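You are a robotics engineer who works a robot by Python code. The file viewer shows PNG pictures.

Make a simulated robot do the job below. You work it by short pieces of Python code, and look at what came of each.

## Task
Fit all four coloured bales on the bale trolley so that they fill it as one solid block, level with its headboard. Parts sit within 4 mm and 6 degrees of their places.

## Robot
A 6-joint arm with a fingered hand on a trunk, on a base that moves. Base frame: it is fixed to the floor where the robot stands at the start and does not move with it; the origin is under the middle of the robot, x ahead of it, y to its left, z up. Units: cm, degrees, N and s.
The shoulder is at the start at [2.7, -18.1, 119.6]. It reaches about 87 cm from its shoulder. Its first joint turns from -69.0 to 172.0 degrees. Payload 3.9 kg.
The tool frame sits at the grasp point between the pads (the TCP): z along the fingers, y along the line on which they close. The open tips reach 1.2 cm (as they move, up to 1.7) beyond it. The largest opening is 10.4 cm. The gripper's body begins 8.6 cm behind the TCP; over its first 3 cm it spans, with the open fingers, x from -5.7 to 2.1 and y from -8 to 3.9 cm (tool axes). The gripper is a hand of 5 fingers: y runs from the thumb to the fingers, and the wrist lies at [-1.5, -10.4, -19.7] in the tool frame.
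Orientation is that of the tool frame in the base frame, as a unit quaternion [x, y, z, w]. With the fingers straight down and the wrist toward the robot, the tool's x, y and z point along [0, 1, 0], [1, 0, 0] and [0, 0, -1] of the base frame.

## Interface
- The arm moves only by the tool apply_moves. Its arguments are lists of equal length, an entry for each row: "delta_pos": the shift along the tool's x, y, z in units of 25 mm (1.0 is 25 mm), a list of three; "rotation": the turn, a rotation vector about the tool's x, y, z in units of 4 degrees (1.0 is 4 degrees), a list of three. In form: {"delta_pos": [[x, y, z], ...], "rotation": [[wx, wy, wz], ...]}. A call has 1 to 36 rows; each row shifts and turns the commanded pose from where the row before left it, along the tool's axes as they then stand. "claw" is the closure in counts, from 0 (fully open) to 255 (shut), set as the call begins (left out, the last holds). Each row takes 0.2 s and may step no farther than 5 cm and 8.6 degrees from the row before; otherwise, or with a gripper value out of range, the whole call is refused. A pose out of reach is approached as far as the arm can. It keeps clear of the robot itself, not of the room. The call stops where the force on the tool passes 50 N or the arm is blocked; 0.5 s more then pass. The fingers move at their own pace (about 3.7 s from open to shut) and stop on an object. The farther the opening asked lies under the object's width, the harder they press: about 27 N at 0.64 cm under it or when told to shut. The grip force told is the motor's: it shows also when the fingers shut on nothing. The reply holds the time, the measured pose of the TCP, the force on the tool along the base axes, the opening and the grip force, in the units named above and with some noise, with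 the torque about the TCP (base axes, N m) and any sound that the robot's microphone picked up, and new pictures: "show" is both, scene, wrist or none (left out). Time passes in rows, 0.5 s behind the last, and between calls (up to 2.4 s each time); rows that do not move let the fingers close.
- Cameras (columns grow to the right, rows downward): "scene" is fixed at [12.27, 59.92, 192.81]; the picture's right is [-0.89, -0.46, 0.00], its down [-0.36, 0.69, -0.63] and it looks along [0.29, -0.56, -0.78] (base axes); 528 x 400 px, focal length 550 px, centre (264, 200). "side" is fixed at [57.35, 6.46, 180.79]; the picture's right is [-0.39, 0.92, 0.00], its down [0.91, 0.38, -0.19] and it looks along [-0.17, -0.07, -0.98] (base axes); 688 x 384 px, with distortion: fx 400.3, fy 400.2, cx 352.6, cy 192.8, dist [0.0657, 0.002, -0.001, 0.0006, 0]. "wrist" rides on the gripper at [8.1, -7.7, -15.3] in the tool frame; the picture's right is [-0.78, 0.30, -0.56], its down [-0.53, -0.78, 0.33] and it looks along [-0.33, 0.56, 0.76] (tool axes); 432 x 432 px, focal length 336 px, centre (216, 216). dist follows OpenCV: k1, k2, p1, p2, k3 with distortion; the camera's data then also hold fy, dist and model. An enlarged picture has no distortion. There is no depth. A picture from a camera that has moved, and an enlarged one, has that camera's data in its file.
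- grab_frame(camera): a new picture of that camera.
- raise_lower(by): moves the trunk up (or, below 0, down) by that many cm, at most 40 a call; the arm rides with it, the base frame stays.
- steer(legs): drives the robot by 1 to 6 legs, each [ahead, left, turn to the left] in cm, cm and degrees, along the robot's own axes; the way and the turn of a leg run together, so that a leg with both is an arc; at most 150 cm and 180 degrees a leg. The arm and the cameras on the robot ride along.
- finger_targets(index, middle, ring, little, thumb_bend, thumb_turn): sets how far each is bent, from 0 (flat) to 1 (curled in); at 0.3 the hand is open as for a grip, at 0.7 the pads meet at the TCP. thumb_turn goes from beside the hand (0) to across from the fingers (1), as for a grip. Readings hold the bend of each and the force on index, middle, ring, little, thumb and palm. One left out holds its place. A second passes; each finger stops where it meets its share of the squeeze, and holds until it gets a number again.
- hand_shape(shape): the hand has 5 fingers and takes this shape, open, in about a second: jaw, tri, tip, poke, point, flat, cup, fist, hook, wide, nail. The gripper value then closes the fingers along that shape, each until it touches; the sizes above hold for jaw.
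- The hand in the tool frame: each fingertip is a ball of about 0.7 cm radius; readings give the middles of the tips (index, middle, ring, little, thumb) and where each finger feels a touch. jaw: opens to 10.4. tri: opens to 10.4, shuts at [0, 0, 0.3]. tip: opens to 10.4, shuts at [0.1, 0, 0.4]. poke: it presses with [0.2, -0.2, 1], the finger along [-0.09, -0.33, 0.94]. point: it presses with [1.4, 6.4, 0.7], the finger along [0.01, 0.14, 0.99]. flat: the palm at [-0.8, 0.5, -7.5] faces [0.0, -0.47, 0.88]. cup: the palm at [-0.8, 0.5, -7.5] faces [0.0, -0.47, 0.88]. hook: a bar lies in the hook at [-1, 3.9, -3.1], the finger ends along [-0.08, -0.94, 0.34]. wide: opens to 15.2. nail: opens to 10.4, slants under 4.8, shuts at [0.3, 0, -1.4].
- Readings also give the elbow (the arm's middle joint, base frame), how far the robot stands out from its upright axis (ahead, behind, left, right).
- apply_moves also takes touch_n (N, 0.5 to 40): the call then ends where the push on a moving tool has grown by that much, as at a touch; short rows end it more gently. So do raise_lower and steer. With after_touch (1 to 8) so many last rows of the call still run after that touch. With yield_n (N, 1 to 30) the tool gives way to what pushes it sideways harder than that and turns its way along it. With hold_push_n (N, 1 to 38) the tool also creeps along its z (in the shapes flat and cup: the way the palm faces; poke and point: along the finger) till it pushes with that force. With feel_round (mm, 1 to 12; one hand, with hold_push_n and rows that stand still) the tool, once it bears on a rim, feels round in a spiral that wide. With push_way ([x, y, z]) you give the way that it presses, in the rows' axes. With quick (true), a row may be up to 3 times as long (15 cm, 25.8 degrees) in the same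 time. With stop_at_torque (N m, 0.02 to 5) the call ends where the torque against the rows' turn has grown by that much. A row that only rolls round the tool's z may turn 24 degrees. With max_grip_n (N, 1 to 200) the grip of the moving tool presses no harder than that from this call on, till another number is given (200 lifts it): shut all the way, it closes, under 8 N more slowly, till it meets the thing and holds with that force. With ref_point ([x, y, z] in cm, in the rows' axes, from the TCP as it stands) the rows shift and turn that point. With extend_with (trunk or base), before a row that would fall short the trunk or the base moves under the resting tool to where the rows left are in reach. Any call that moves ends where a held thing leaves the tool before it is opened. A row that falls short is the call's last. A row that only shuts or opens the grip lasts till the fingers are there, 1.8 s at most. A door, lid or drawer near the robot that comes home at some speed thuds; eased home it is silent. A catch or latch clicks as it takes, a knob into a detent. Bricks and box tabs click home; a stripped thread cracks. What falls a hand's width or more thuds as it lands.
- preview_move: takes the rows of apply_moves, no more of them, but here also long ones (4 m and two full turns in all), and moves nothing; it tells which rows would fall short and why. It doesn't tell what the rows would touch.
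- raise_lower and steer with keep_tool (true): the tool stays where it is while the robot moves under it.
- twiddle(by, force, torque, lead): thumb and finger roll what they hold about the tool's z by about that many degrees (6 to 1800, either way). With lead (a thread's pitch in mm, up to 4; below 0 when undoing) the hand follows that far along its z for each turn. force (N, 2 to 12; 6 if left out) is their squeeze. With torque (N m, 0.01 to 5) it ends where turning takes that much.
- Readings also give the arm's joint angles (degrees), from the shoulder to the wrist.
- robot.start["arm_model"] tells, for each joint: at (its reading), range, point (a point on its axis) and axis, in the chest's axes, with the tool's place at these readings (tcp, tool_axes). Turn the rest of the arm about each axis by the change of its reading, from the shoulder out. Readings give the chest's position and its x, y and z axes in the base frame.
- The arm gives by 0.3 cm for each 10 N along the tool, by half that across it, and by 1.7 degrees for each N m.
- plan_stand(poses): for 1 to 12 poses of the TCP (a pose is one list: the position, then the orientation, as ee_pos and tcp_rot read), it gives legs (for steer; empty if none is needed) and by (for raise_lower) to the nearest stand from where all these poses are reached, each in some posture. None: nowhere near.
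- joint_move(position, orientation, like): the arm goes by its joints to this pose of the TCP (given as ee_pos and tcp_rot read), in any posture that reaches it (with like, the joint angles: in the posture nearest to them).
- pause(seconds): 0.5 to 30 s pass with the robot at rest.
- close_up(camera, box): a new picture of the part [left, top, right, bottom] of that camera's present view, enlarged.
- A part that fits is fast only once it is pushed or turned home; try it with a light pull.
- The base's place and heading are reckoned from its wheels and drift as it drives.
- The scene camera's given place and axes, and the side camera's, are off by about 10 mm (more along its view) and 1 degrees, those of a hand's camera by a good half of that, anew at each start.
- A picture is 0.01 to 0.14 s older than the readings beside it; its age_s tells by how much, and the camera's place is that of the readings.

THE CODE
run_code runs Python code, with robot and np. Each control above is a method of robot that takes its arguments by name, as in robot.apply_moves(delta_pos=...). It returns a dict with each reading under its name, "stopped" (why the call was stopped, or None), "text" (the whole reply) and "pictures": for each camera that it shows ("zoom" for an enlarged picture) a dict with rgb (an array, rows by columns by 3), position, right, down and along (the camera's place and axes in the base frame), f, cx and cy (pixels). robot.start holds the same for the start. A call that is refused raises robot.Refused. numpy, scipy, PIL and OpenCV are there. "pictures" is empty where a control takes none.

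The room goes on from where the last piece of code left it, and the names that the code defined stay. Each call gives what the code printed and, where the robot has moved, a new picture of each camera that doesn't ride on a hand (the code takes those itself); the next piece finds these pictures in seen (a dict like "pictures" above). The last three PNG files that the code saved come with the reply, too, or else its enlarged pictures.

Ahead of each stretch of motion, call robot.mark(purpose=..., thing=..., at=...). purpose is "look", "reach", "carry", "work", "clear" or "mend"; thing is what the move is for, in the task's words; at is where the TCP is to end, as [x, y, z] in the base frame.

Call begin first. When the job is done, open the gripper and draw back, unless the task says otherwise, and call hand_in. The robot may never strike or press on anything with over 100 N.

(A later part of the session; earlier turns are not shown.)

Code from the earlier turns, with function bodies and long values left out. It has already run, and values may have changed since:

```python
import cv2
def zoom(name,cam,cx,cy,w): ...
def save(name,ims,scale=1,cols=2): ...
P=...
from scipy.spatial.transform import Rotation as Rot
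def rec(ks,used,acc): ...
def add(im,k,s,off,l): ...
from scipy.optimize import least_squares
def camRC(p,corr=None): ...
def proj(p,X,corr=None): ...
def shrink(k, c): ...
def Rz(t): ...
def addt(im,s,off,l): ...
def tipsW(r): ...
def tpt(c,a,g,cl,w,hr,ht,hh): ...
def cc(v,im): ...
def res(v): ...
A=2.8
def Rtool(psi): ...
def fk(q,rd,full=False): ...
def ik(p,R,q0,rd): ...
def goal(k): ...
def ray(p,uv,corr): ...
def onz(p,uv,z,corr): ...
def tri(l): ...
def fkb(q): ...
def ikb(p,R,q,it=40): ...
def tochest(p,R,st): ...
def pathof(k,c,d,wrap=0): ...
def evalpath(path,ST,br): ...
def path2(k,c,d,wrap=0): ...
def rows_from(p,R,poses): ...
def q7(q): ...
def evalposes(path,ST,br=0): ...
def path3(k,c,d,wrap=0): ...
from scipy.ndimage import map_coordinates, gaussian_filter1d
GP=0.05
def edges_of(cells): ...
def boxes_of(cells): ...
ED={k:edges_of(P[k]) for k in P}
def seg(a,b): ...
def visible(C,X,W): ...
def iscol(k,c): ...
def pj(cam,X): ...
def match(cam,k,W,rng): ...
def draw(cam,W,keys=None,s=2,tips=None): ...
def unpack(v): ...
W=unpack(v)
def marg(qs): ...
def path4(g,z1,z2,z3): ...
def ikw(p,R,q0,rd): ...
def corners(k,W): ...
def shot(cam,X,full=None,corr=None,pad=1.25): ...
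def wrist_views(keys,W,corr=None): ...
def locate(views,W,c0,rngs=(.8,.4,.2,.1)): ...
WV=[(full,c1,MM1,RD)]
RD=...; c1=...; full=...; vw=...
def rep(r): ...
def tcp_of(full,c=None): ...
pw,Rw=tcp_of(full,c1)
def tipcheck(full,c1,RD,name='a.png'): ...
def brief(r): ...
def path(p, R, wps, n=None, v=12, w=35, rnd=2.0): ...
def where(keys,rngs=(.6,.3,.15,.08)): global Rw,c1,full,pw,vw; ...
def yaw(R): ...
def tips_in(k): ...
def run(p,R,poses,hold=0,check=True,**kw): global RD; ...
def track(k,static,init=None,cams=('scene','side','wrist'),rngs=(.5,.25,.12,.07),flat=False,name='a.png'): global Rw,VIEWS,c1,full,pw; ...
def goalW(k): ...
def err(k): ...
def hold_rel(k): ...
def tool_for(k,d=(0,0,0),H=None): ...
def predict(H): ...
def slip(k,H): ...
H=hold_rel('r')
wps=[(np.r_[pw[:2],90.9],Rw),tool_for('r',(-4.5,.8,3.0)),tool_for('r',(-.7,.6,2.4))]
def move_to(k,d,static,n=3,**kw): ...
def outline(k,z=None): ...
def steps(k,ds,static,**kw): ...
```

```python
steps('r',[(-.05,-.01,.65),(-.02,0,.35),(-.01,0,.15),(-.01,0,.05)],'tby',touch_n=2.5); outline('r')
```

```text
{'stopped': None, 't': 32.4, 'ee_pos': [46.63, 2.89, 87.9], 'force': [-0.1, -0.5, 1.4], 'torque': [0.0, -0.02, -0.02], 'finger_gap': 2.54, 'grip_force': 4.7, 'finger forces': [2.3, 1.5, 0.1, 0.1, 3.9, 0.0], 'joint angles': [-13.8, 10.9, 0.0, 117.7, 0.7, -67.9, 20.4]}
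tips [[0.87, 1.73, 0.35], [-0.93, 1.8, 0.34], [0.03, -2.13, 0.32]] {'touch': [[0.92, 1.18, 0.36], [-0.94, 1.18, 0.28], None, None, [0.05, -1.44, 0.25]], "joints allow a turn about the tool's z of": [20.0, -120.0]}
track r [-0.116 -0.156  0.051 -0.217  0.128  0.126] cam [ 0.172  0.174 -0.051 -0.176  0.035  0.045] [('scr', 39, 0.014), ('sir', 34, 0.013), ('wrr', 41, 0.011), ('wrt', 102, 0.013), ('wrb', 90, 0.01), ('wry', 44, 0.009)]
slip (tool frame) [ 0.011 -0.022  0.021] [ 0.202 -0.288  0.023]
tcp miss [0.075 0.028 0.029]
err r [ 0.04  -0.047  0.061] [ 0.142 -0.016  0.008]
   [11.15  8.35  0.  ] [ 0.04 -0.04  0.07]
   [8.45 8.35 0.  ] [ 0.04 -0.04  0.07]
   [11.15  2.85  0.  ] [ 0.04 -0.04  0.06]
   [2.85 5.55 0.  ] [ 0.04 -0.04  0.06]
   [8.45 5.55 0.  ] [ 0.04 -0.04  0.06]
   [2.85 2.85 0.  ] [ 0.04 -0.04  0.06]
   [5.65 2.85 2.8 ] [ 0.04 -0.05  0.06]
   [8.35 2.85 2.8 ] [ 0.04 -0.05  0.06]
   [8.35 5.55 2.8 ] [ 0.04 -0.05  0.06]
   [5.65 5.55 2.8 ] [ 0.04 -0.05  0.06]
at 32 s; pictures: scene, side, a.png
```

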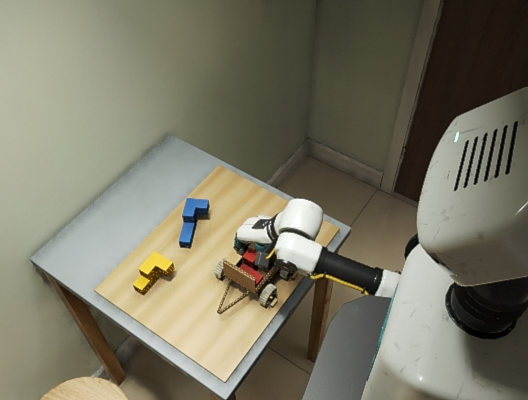

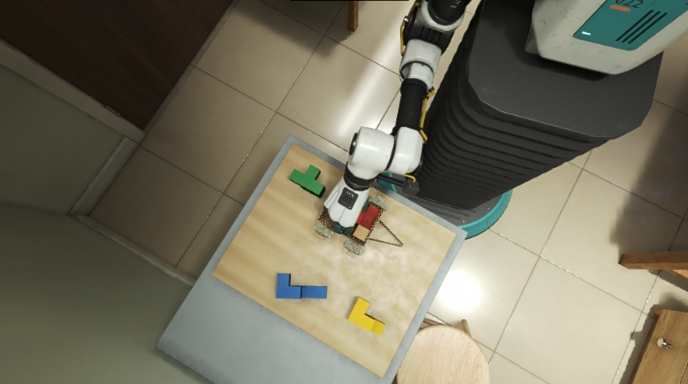

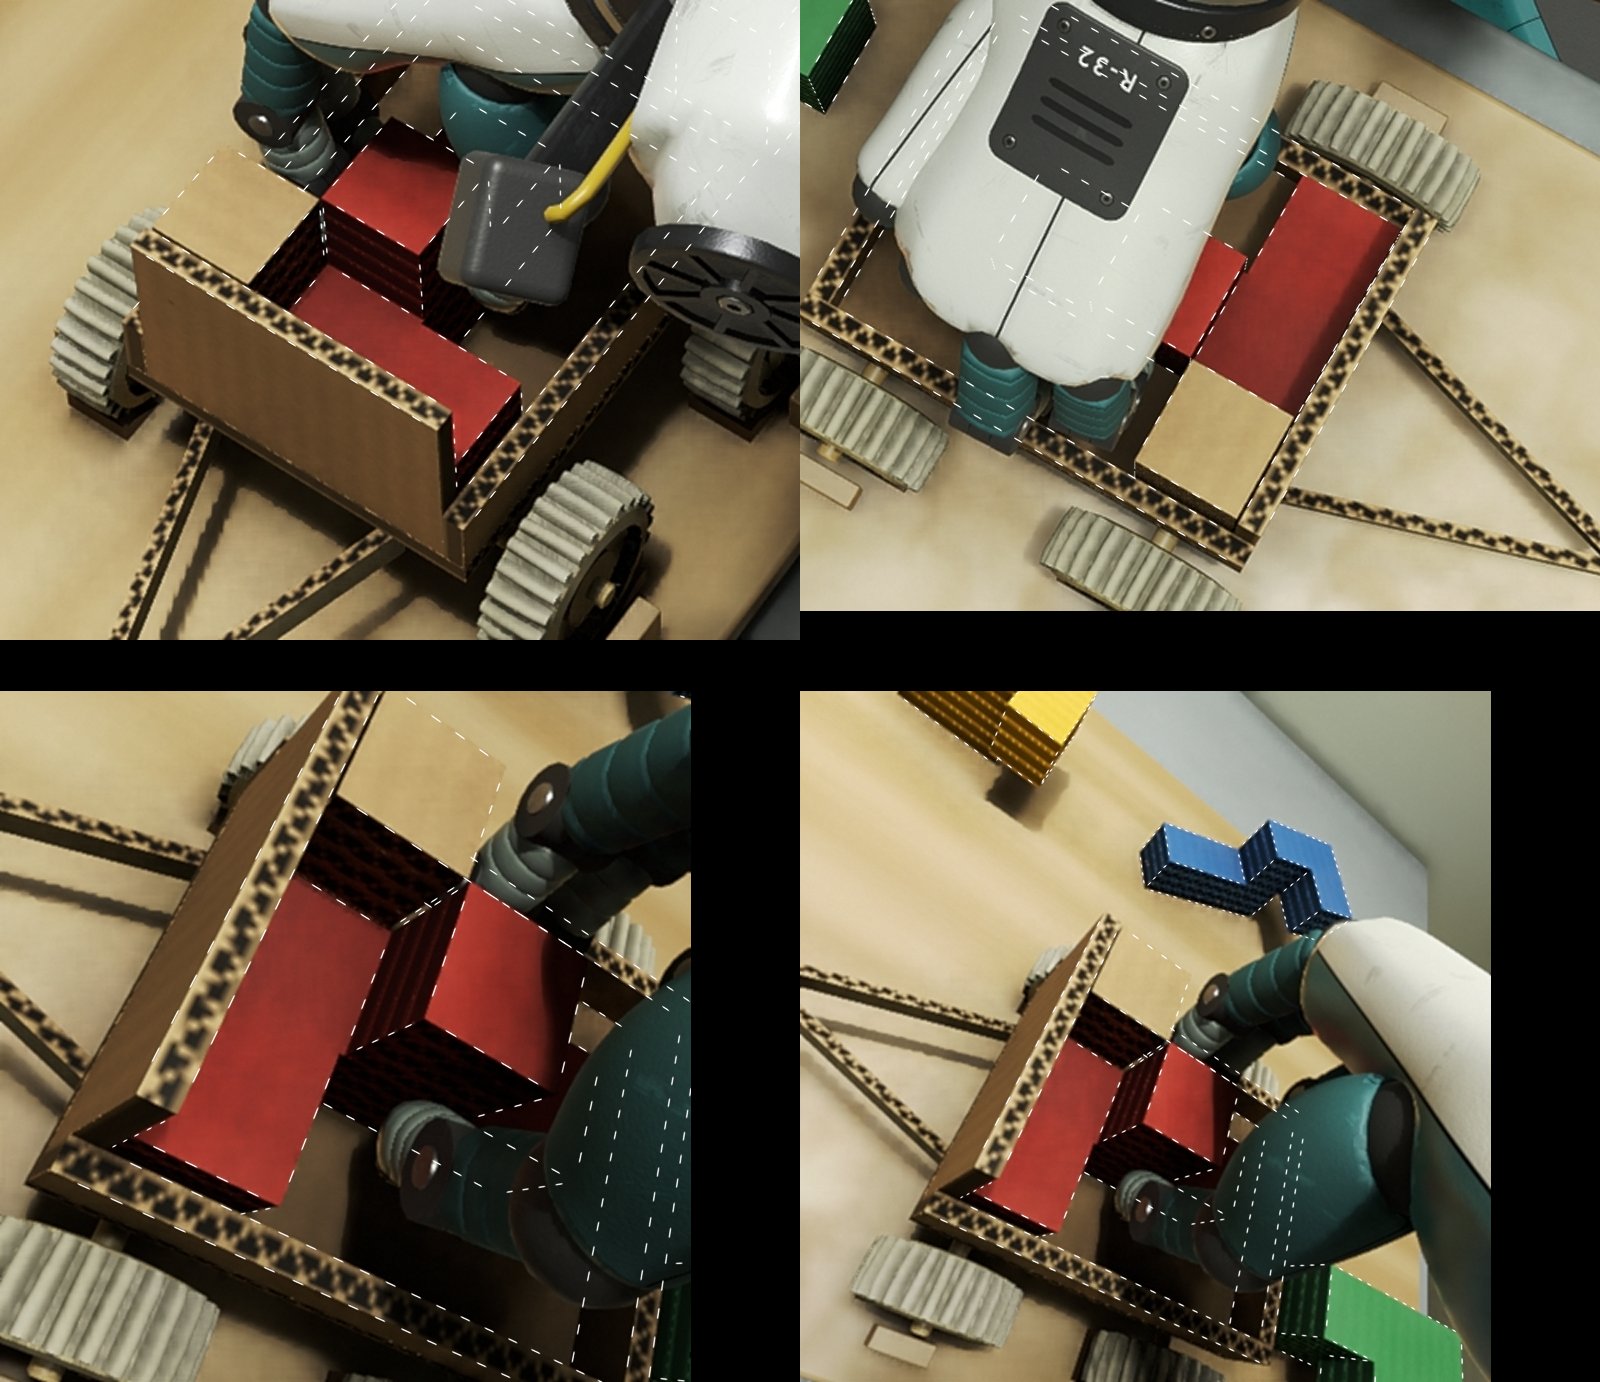

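```python
up=np.r_[pw[:2],94.2]
robot.mark(purpose='clear',thing='red bale',at=up.tolist())
run(pw,Rw,[(pw,Rw)]*2+path(pw,Rw,[(up,Rw)],n=5),claw=158)
track('r','tby',rngs=(.3,.15,.07),name='b.png'); err('r')
o,Ro=W['b']; gR=Rtool(yaw(Ro)-180); gp=o+Ro@[2.8,1.65,5.37]+gR[:,1]*.1
robot.mark(purpose='reach',thing='blue bale',at=gp.tolist())
mid=(pw+(gp-pw)*.45); mid[2]=95
run(pw,Rw,path(pw,Rw,[(mid,Rtool(-7.4-62*.45)),(gp+[0,0,4],gR),(gp+[0,0,.3],gR)],v=14,w=40),claw=68)
where('by'); print(tips_in('b'),pw-gp)
tipcheck(full,c1,RD); save('c.png',[draw(camRC(full,c1)+(full,),W,s=2)])
```

```text
{'stopped': None, 't': 35.4, 'ee_pos': [46.49, 2.82, 94.15], 'force': [0.7, -0.4, -0.2], 'torque': [-0.01, 0.03, -0.01], 'finger_gap': 3.99, 'grip_force': 0.2, 'finger forces': [0.0, 0.0, 0.0, 0.0, 0.0, 0.0], 'joint angles': [-11.5, 13.7, 0.0, 127.3, 2.9, -79.7, 21.9]}
tips [[0.84, 2.66, 0.49], [-0.91, 2.58, 0.5], [0.01, -2.7, 0.31]] {"joints allow a turn about the tool's z of": [20.0, -120.0]}
track r [-0.043  0.012  0.05   0.14  -0.122  0.43 ] cam [-0.112 -0.167  0.029  0.049 -0.059  0.075] [('scr', 56, 0.011), ('sir', 36, 0.029), ('wrr', 58, 0.009), ('wrt', 145, 0.009), ('wrb', 76, 0.008), ('wry', 82, 0.009)]
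err r [ 0.045 -0.004  0.111] [ 0.039 -0.17   0.438]
{'stopped': None, 't': 38.4, 'ee_pos': [67.89, -4.23, 86.82], 'force': [-0.5, 0.3, -0.9], 'torque': [-0.01, 0.0, 0.03], 'finger_gap': 7.4, 'grip_force': 0.2, 'finger forces': [0.1, 0.1, 0.1, 0.0, 0.0, 0.0], 'joint angles': [38.3, 4.8, 0.0, 42.7, -33.3, -71.8, 80.5]}
tips [[0.91, 4.51, 0.42], [-0.81, 4.48, 0.36], [0.01, -4.76, 0.33]] {"joints allow a turn about the tool's z of": [20.0, -120.0]}
locate [-0.004  0.251  0.659 -1.469  0.702 -0.024] 68 0.01086428000327389
tcp [67.844 -4.951 86.833] off [-0.05  -0.638 -0.009] [-0.192 -1.173  0.411]
[[-2.14   0.675  5.106]
 [-2.115  2.396  5.14 ]
 [ 7.127  1.605  5.083]] [ 0.157 -0.292  0.094]
at 38 s; pictures: scene, side, b.png, a.png, c.png
```

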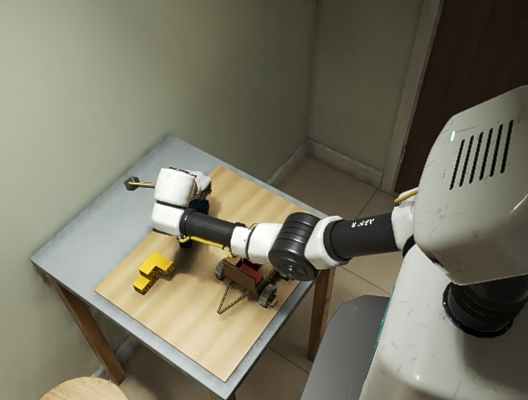

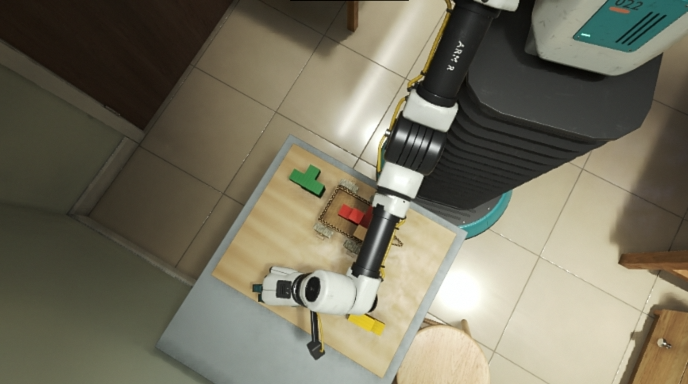

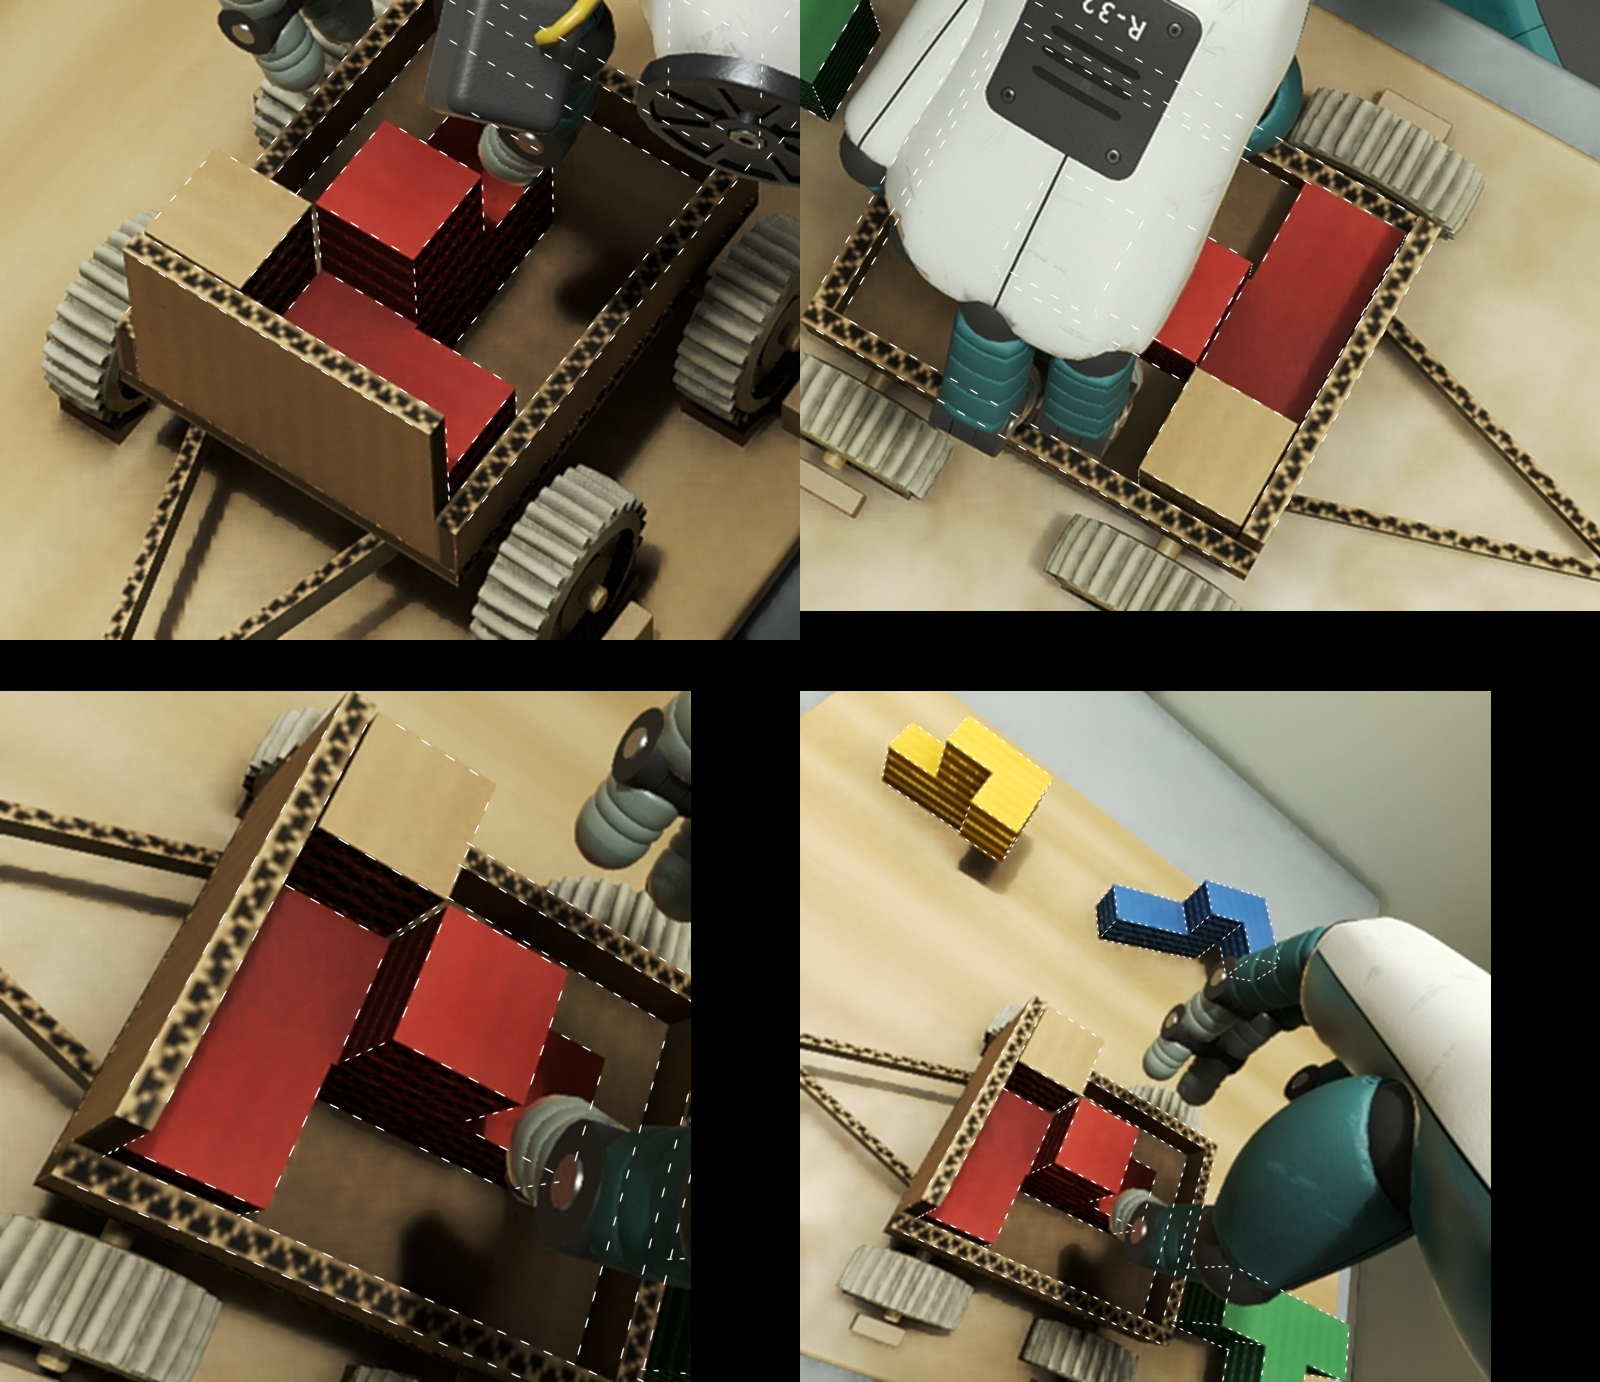

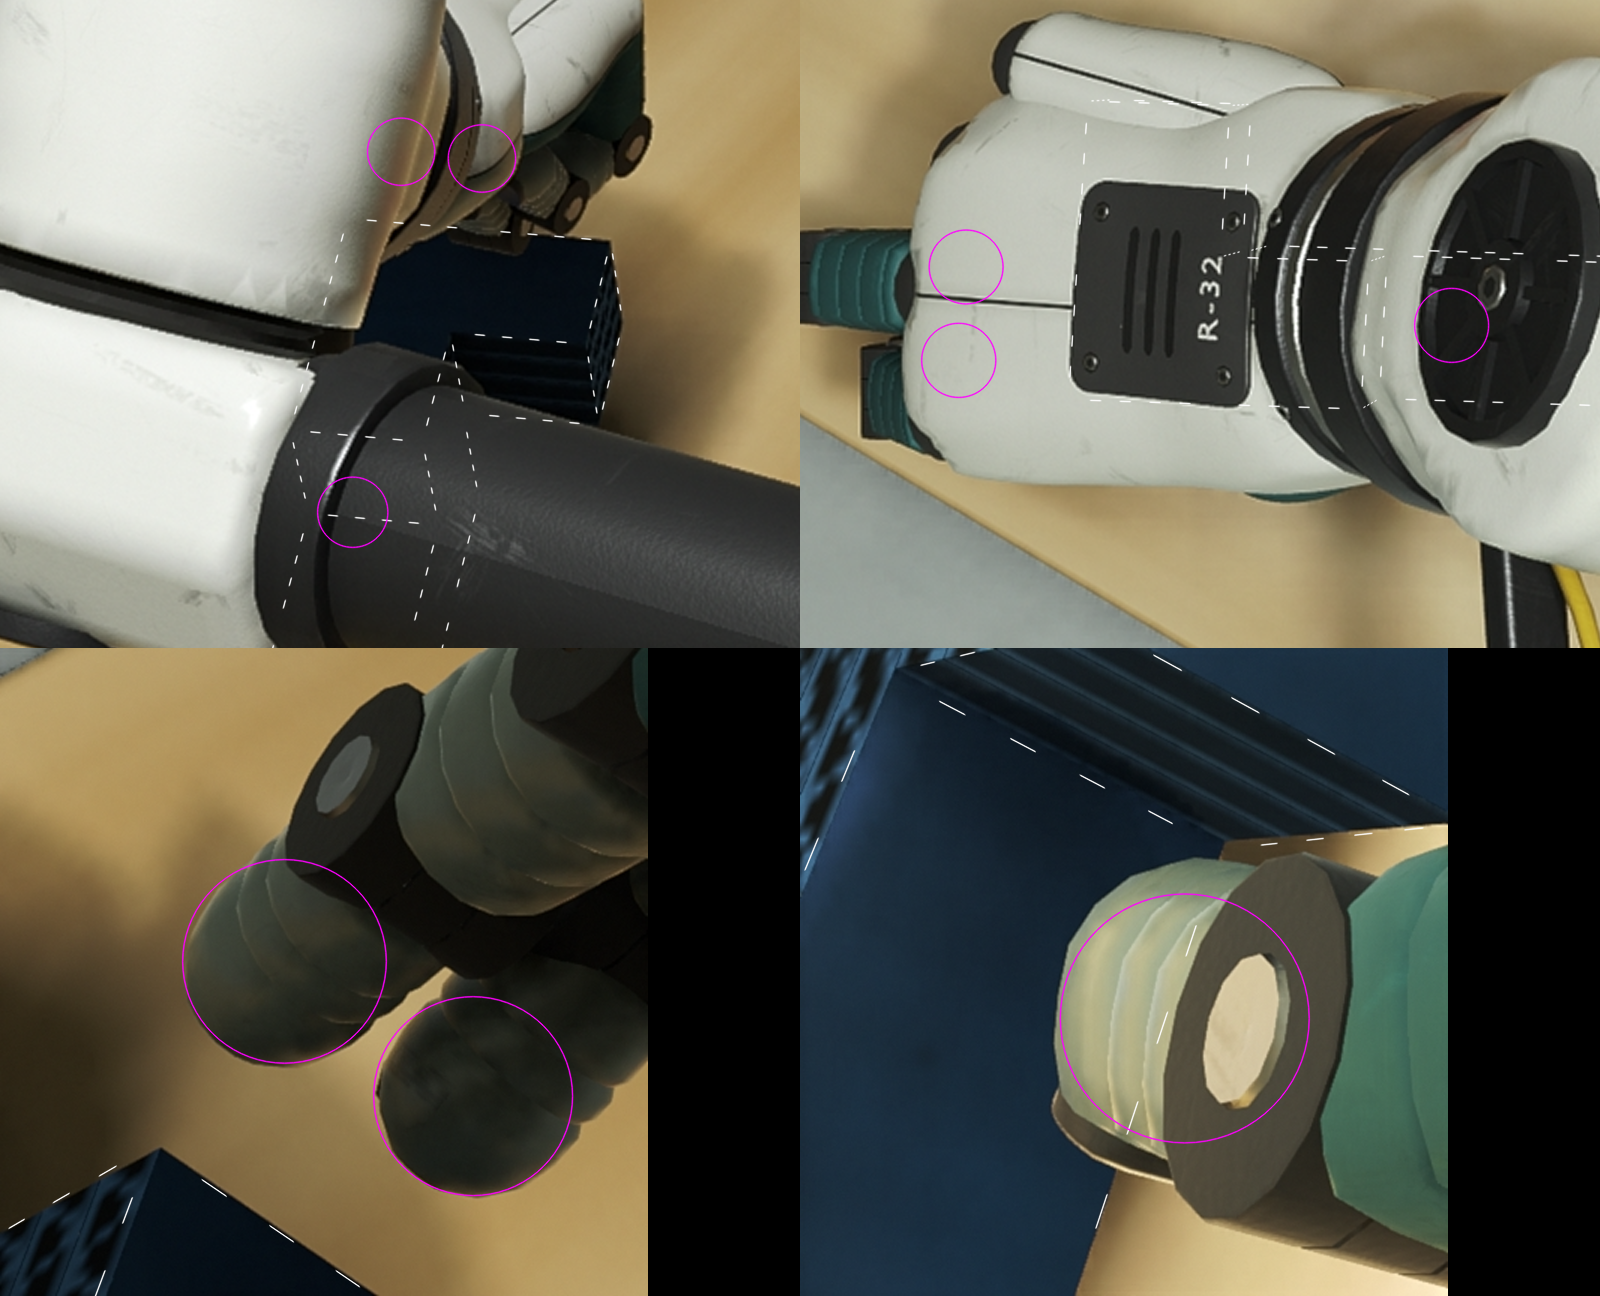

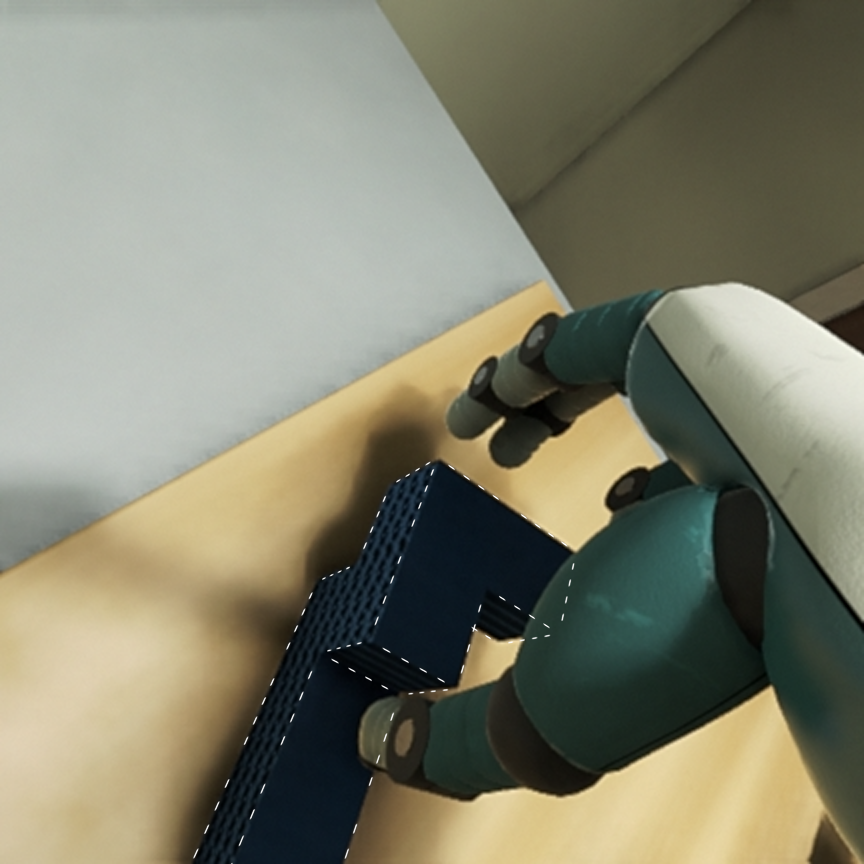

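```python
def match(cam,k,W,rng):
    R,C,p=cam;o,Ro=W[k];L,D,N=ED[k];X=L@Ro.T+o;Dw=D@Ro.T
    u=pj(cam,X);t=pj(cam,X+Dw*.28)-u;tl=np.linalg.norm(t,axis=1);n=np.c_[-t[:,1],t[:,0]]/(tl[:,None]+1e-9)
    sc=p['f']/np.linalg.norm(X.mean(0)-C); r=max(rng*sc,2.5); sg=max(1,sc*.025); H,Wd=p['rgb'].shape[:2]
    ok=visible(C,X,W)&(u[:,0]>6)&(u[:,1]>6)&(u[:,0]<Wd-6)&(u[:,1]<H-6)&(tl>.08*sc)&((X-C)@R[2]>3)
    I=np.where(ok)[0]
    if not len(I): return L[I],u[I],n[I],sc
    ss=np.arange(-r-4*sg,r+4*sg,.5);pts=u[I,None,None]+ss[None,:,None,None]*n[I,None,None]+np.linspace(-1,1,13)[None,None,:,None]*t[I,None,None]-.5
    raw=np.stack([map_coordinates(p['rgb'][...,c].astype(float),[pts[...,1],pts[...,0]],order=1,mode='nearest') for c in range(3)],-1)
    pr=raw.mean(2); ft=22*np.sqrt(pr+4); ft=np.concatenate([ft,2*(ft-ft.mean(-1,keepdims=True))],-1)
    g=np.linalg.norm(gaussian_filter1d(ft,1.4*sg,axis=1,order=1),axis=2)*sg
    m=int(6*sg); col=iscol(k,gaussian_filter1d(pr,2*sg,axis=1)); good=np.roll(col,m,1)|np.roll(col,-m,1)
    pk=(g>=np.roll(g,1,1))&(g>=np.roll(g,-1,1))&good&(np.abs(ss)<=r)[None]
    sco=g*pk*np.exp(-.5*(ss/r)**2); j=sco.argmax(1); a=np.arange(len(I)); keep=sco[a,j]>3.5; j=np.clip(j,1,len(ss)-2)
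    dn=g[a,j-1]-2*g[a,j]+g[a,j+1]; off=ss[j]+.25*(g[a,j-1]-g[a,j+1])/np.where(dn<-1e-6,dn,-1e9)
    return L[I][keep],(u[I]+off[:,None]*n[I])[keep],n[I][keep],sc
def locate(views,W,c0,rngs=(.8,.4,.2,.1),sg=.15):
    c=c0.copy()
    for rng in rngs:
        MM=[(p,k,match(camRC(p,c)+(p,),k,W,rng)) for p,k in views]
        f=lambda c:np.r_[np.concatenate([((proj(p,L@W[k][1].T+W[k][0],c)-u)*n).sum(1)/sc/(rng/4) for p,k,(L,u,n,sc) in MM]),np.tile((c-c0)/[.5,.5,.5,sg,sg,sg]/5,25)]
        s=least_squares(f,c,loss='cauchy'); c=s.x
    print('locate',c,len(s.fun)-150,np.median(np.abs(s.fun[:-150]))*rng/4)
    return c,MM
c1=np.array([-.15,.45,.5,-.55,.27,.33]); WV.pop()
where('b'); print(tips_in('b'),pw-gp,Rot.from_matrix(Rw@gR.T).as_rotvec(degrees=True))
def bright(p): q=dict(p);q['rgb']=(255*(p['rgb']/255.)**.55).astype(np.uint8);return q
p=vw[0][0]; save('a.png',[draw(camRC(p,c1)+(bright(p),),W,s=2.5)])
track('r','',cams=('scene','side'),rngs=(.2,.1,.07),name='b.png'); err('r'); outline('r')
```

```text
locate [-0.214 -0.137  0.549 -0.425  0.228  0.417] 70 0.010228042500118049
tcp [67.932 -4.857 86.963] off [ 0.037 -0.544  0.121] [ 0.143 -0.063  0.004]
[[-2.085  0.598  5.166]
 [-2.048  2.318  5.229]
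 [ 7.189  1.462  5.271]] [ 0.245 -0.198  0.224] [ 0.054  0.097 -0.226]
track r [ 0.017 -0.055 -0.08  -0.694  0.12   0.024] cam [0. 0. 0. 0. 0. 0.] [('scr', 29, 0.015), ('sir', 44, 0.01)]
err r [-0.006 -0.028  0.032] [0.072 0.534 0.462]
   [11.15  8.35  0.  ] [-0.05  0.    0.  ]
   [8.45 8.35 0.  ] [-0.05 -0.02  0.03]
   [11.15  2.85  0.  ] [-0.01  0.   -0.  ]
   [2.85 5.55 0.  ] [-0.03 -0.06  0.08]
   [8.45 5.55 0.  ] [-0.03 -0.02  0.02]
   [2.85 2.85 0.  ] [-0.01 -0.06  0.07]
   [5.65 2.85 2.8 ] [ 0.02 -0.04  0.05]
   [8.35 2.85 2.8 ] [ 0.02 -0.02  0.02]
   [8.35 5.55 2.8 ] [-0.   -0.02  0.03]
   [5.65 5.55 2.8 ] [-0.   -0.04  0.05]
at 38 s; pictures: a.png, b.png
```

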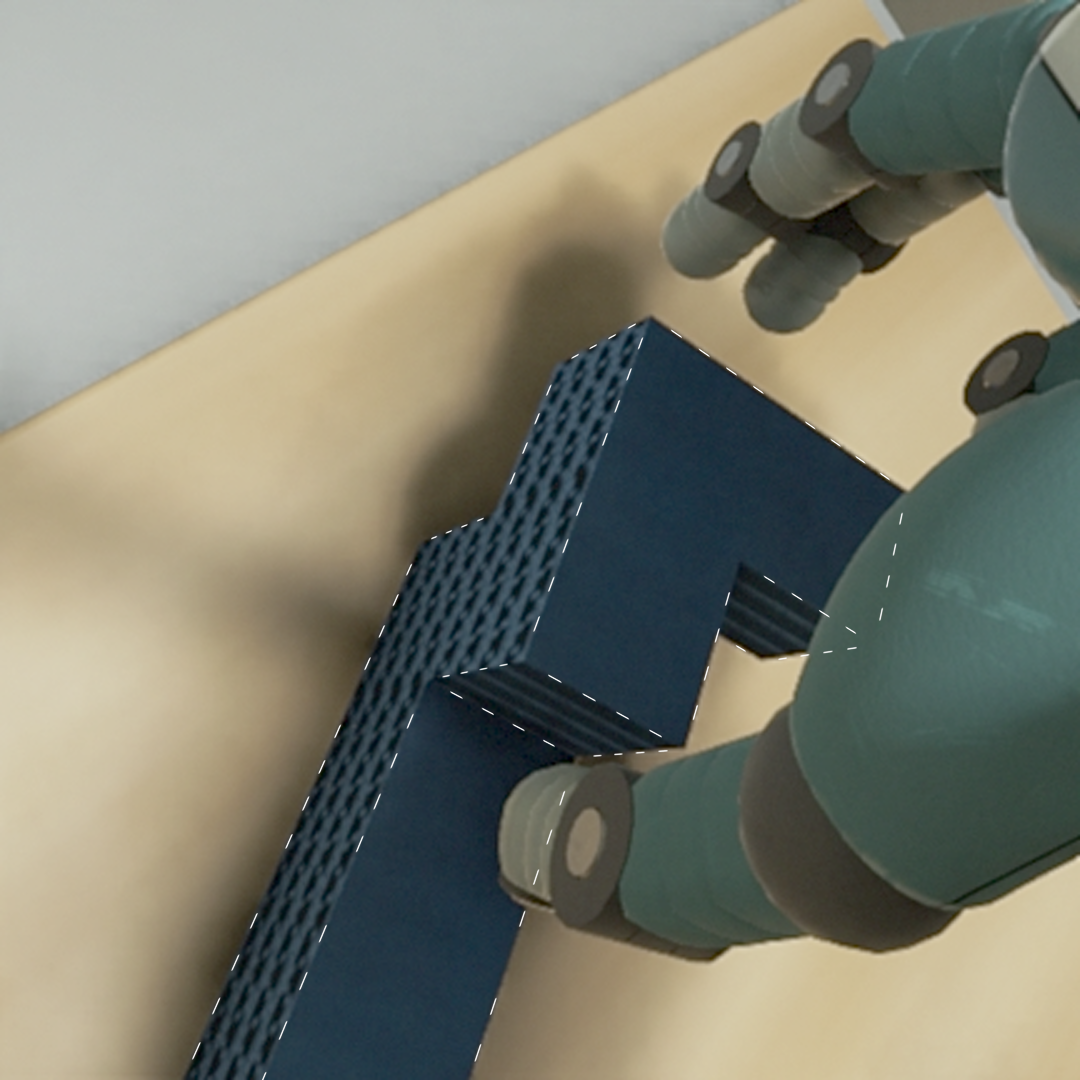

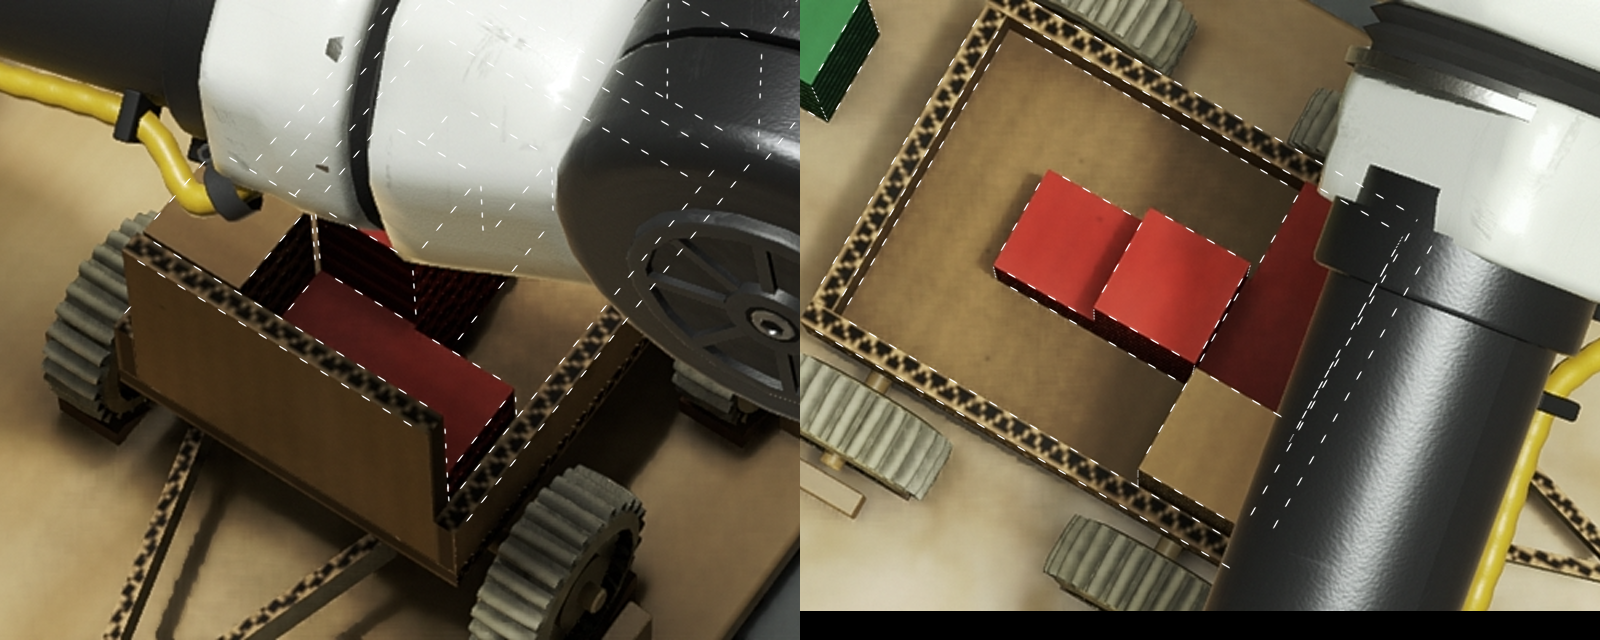

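```python
def flatten(k,z):
    o,R=W[k];cen=(np.mean(P[k],0)+.5)*A;c=o+R@cen;R2=Rz(yaw(R));o2=c-R2@cen;o2[2]=z;W[k]=(o2,R2)
flatten('r',W['t'][0][2]+.04)
gp=o+Ro@[2.8,1.65,5.33]+gR[:,1]*.12
run(pw,Rw,path(pw,Rw,[(gp,gR)],n=2),hold=8,claw=132,max_grip_n=5)
where('b',rngs=(.3,.15,.08)); print(tips_in('b'),pw-gp)
p=vw[0][0]; save('a.png',[draw(camRC(p,c1)+(bright(p),),W,s=2)])
```

```text
{'stopped': None, 't': 41.4, 'ee_pos': [67.41, -4.04, 86.56], 'force': [-0.4, 0.4, -0.8], 'torque': [-0.06, 0.01, -0.02], 'finger_gap': 5.15, 'grip_force': 5.3, 'finger forces': [2.4, 2.1, 0.1, 0.1, 4.6, 0.0], 'joint angles': [37.1, 4.5, 0.0, 44.3, -33.4, -72.3, 80.4]}
tips [[0.87, 3.33, 0.43], [-0.8, 3.29, 0.41], [0.01, -3.35, 0.33]] {'mean force': [-0.14, -0.14, 0.16], 'touch': [[0.92, 2.81, 0.35], [-0.75, 2.76, 0.36], None, None, [-0.02, -2.65, 0.21]], "joints allow a turn about the tool's z of": [20.0, -120.0]}
locate [-0.268 -0.09   0.895 -0.52   0.345  0.458] 71 0.017825708183481604
tcp [67.497 -4.689 86.518] off [ 0.037 -0.712 -0.201] [ 0.178 -0.152  0.128]
[[-0.594  0.977  4.715]
 [-0.55   2.647  4.735]
 [ 6.088  1.819  4.823]] [-0.196 -0.012 -0.181]
at 41 s; pictures: scene, side, a.png
```

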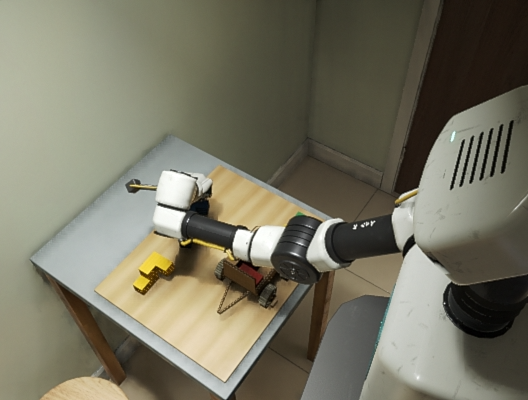

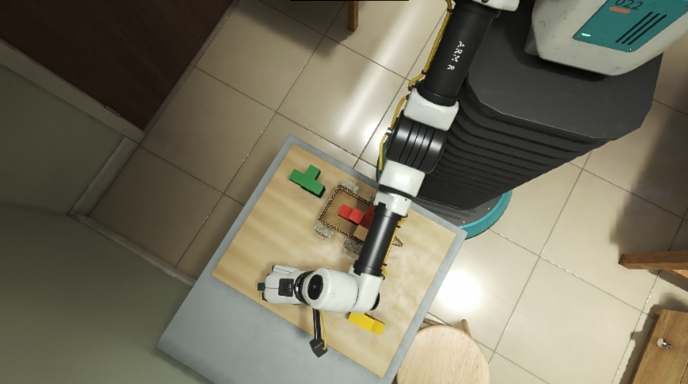

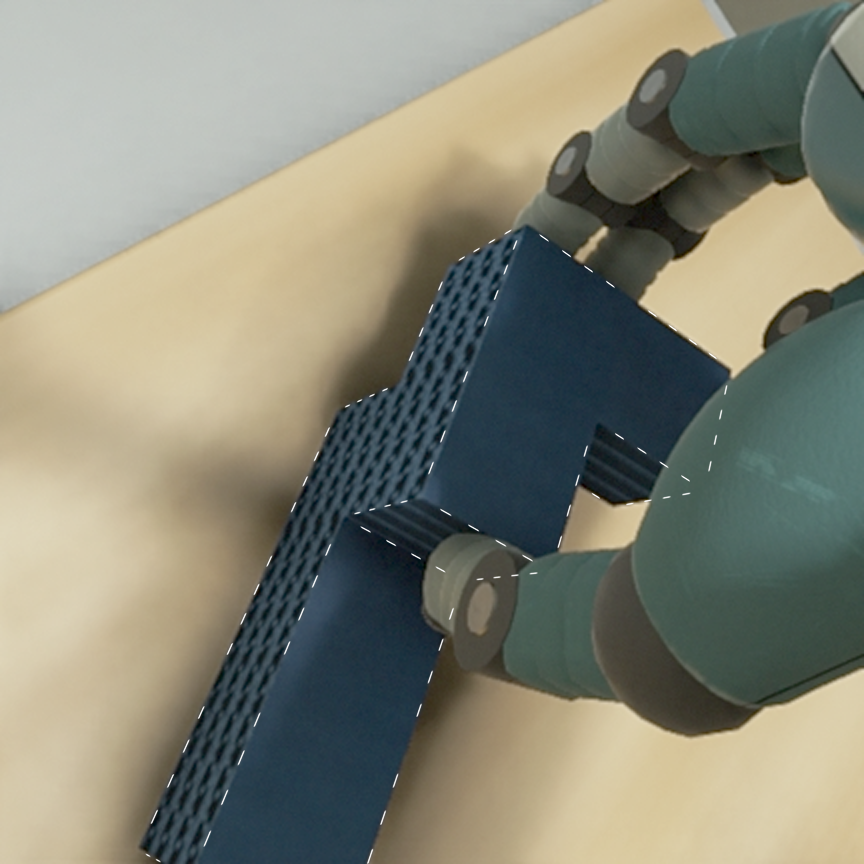

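```python
for sg_ in (.15,3):
    c_,MM=locate(vw,W,c1,(.2,.1,.07),sg=sg_); pw,Rw=tcp_of(full,c_); print(tips_in('b'))
p,k,(L,u,n,sc)=MM[0]
im=draw(camRC(p,c_)+(bright(p),),W,s=3)
for a in u: cv2.circle(im,tuple(((a*3-.5)*16).astype(int).tolist()),40,(255,0,0),-1,cv2.LINE_AA,4)
save('a.png',[im])
for i in range(4):
    f_=robot.grab_frame(camera='wrist')['pictures']['wrist']; print(f_['position'],f_['along'],f_['age_s'])
print(p['position'],p['along'],full['position'],p['f'],p['cx'],p['cy'])
```

```text
locate [-0.232 -0.053  0.923 -0.614  0.476  0.466] 71 0.017353928415413885
[[-0.604  0.981  4.686]
 [-0.563  2.651  4.703]
 [ 6.076  1.836  4.792]]
locate [-0.114  0.056  0.954 -0.919  0.848  0.445] 71 0.017959990440480682
[[-0.619  0.984  4.65 ]
 [-0.586  2.654  4.655]
 [ 6.058  1.872  4.745]]
[ 72.44   6.01 101.92] [-0.123 -0.638 -0.76 ] 0.033
[ 72.44   6.01 101.92] [-0.123 -0.638 -0.76 ] 0.033
[ 72.44   6.01 101.92] [-0.123 -0.638 -0.76 ] 0.033
[ 72.44   6.01 101.92] [-0.123 -0.638 -0.76 ] 0.033
[ 72.44   6.01 101.92] [-0.123 -0.638 -0.76 ] [ 72.44   6.01 101.92] 506.4 254.0 106.2
at 41 s; pictures: a.png
```

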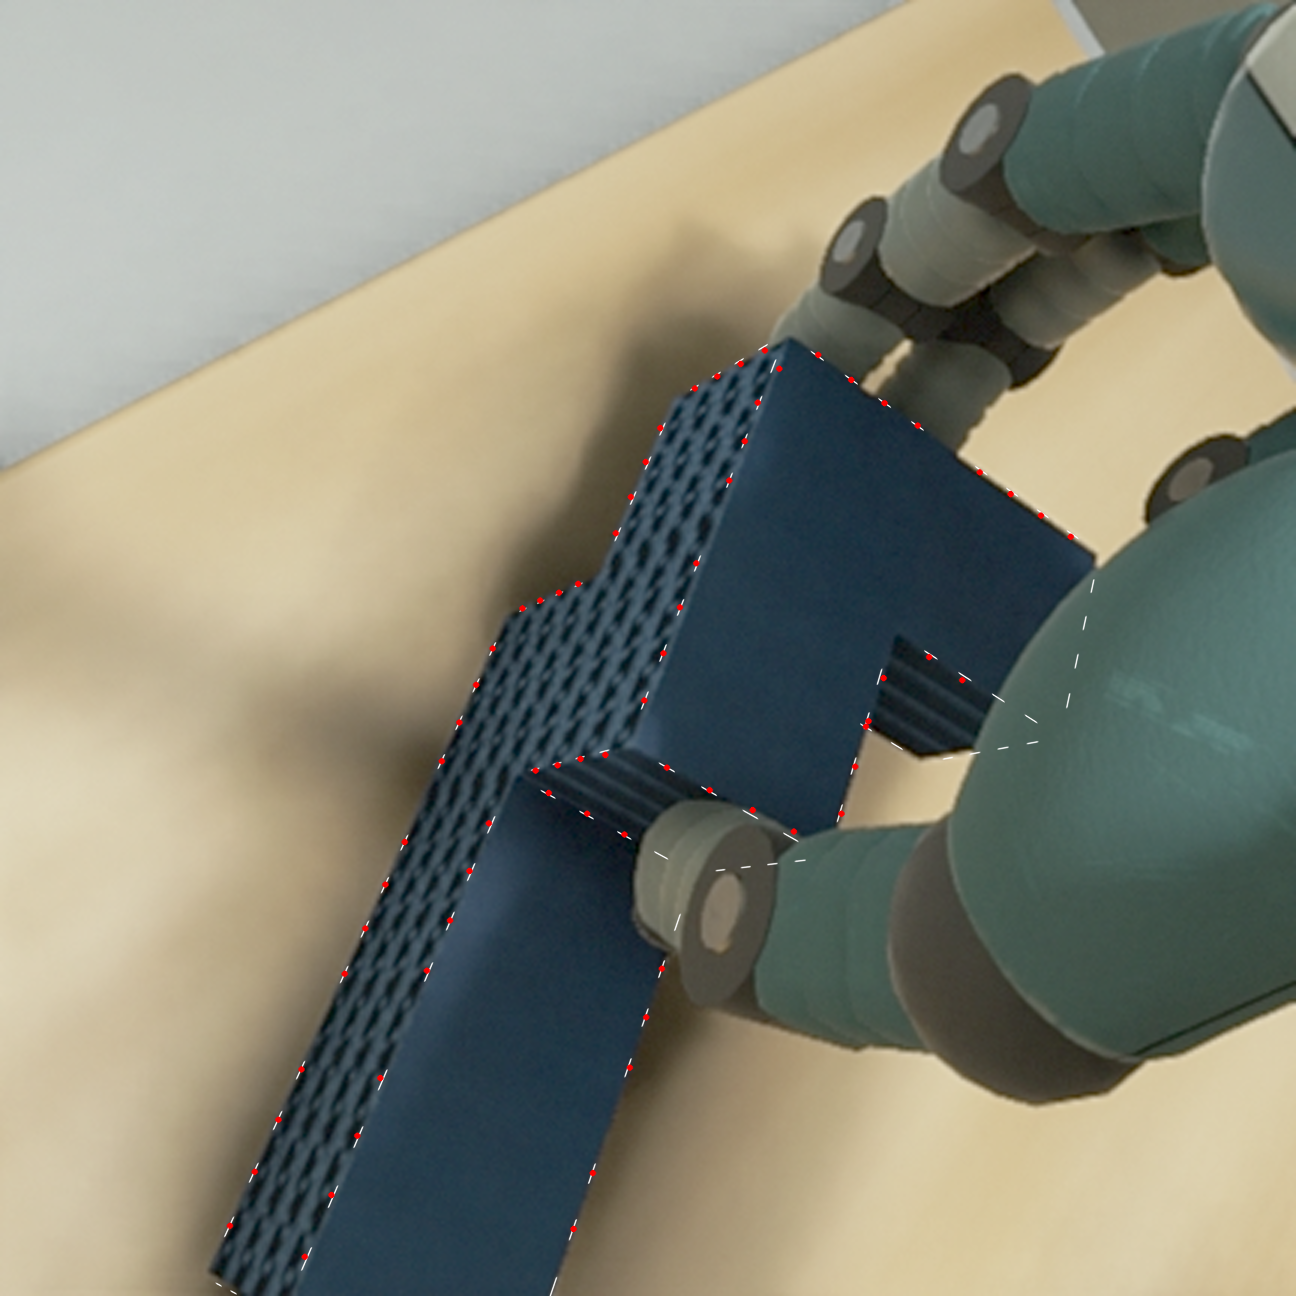

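```python
def match(cam,k,W,rng):
    R,C,p=cam;o,Ro=W[k];L,D,N=ED[k];X=L@Ro.T+o;Dw=D@Ro.T
    u=pj(cam,X);t=pj(cam,X+Dw*.28)-u;tl=np.linalg.norm(t,axis=1);n=np.c_[-t[:,1],t[:,0]]/(tl[:,None]+1e-9)
    sc=p['f']/np.linalg.norm(X.mean(0)-C); r=max(rng*sc,2.5); sg=max(1,sc*.02); H,Wd=p['rgb'].shape[:2]
    ok=visible(C,X,W)&(u[:,0]>6)&(u[:,1]>6)&(u[:,0]<Wd-6)&(u[:,1]<H-6)&(tl>.08*sc)&((X-C)@R[2]>3)
    I=np.where(ok)[0]
    if not len(I): return L[I],u[I],n[I],sc
    wd=max(.25*sc,4*sg); ss=np.arange(-r-wd-1,r+wd+1,.5);pts=u[I,None,None]+ss[None,:,None,None]*n[I,None,None]+np.linspace(-1,1,13)[None,None,:,None]*t[I,None,None]-.5
    raw=np.stack([map_coordinates(p['rgb'][...,c].astype(float),[pts[...,1],pts[...,0]],order=1,mode='nearest') for c in range(3)],-1)
    pr=raw.mean(2); chroma=lambda ft:np.concatenate([ft,1.5*(ft-ft.mean(-1,keepdims=True))],-1)
    g=np.linalg.norm(gaussian_filter1d(chroma(pr),1.4*sg,axis=1,order=1),axis=2)*sg
    cs=np.cumsum(chroma(22*np.sqrt(pr+4)),1);mw=int(2*wd); con=np.linalg.norm(np.roll(cs,-mw,1)+np.roll(cs,mw,1)-2*cs,axis=2)/mw
    m=int(6*sg); col=iscol(k,gaussian_filter1d(pr,2*sg,axis=1)); good=np.roll(col,m,1)|np.roll(col,-m,1)
    pk=(g>=np.roll(g,1,1))&(g>=np.roll(g,-1,1))&good&(np.abs(ss)<=r)[None]&(con>50)
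    sco=g*pk*np.exp(-.5*(ss/r)**2); j=sco.argmax(1); a=np.arange(len(I)); keep=sco[a,j]>2; j=np.clip(j,1,len(ss)-2)
    dn=g[a,j-1]-2*g[a,j]+g[a,j+1]; off=ss[j]+.25*(g[a,j-1]-g[a,j+1])/np.where(dn<-1e-6,dn,-1e9)
    return L[I][keep],(u[I]+off[:,None]*n[I])[keep],n[I][keep],sc
for sg_ in (3,.15):
    c_,MM=locate(vw,W,np.array([-.2,-.1,.7,-.5,.27,.4]),(.3,.2,.1,.07),sg=sg_); pw,Rw=tcp_of(full,c_); print(tips_in('b'))
c1=c_
p,k,(L,u,n,sc)=MM[0]
im=draw(camRC(p,c_)+(bright(p),),W,s=2.5)
for a in u: cv2.circle(im,tuple(((a*2.5-.5)*16).astype(int).tolist()),40,(255,0,0),-1,cv2.LINE_AA,4)
save('a.png',[im])
```

```text
locate [-0.362 -0.05   0.944 -0.644  0.223  0.765] 46 0.004150751511346715
[[-0.612  0.951  4.653]
 [-0.576  2.621  4.68 ]
 [ 6.066  1.824  4.758]]
locate [-0.337 -0.066  0.953 -0.589  0.269  0.689] 46 0.006250984258647033
[[-0.617  0.963  4.65 ]
 [-0.578  2.633  4.675]
 [ 6.063  1.828  4.758]]
at 41 s; pictures: a.png
```

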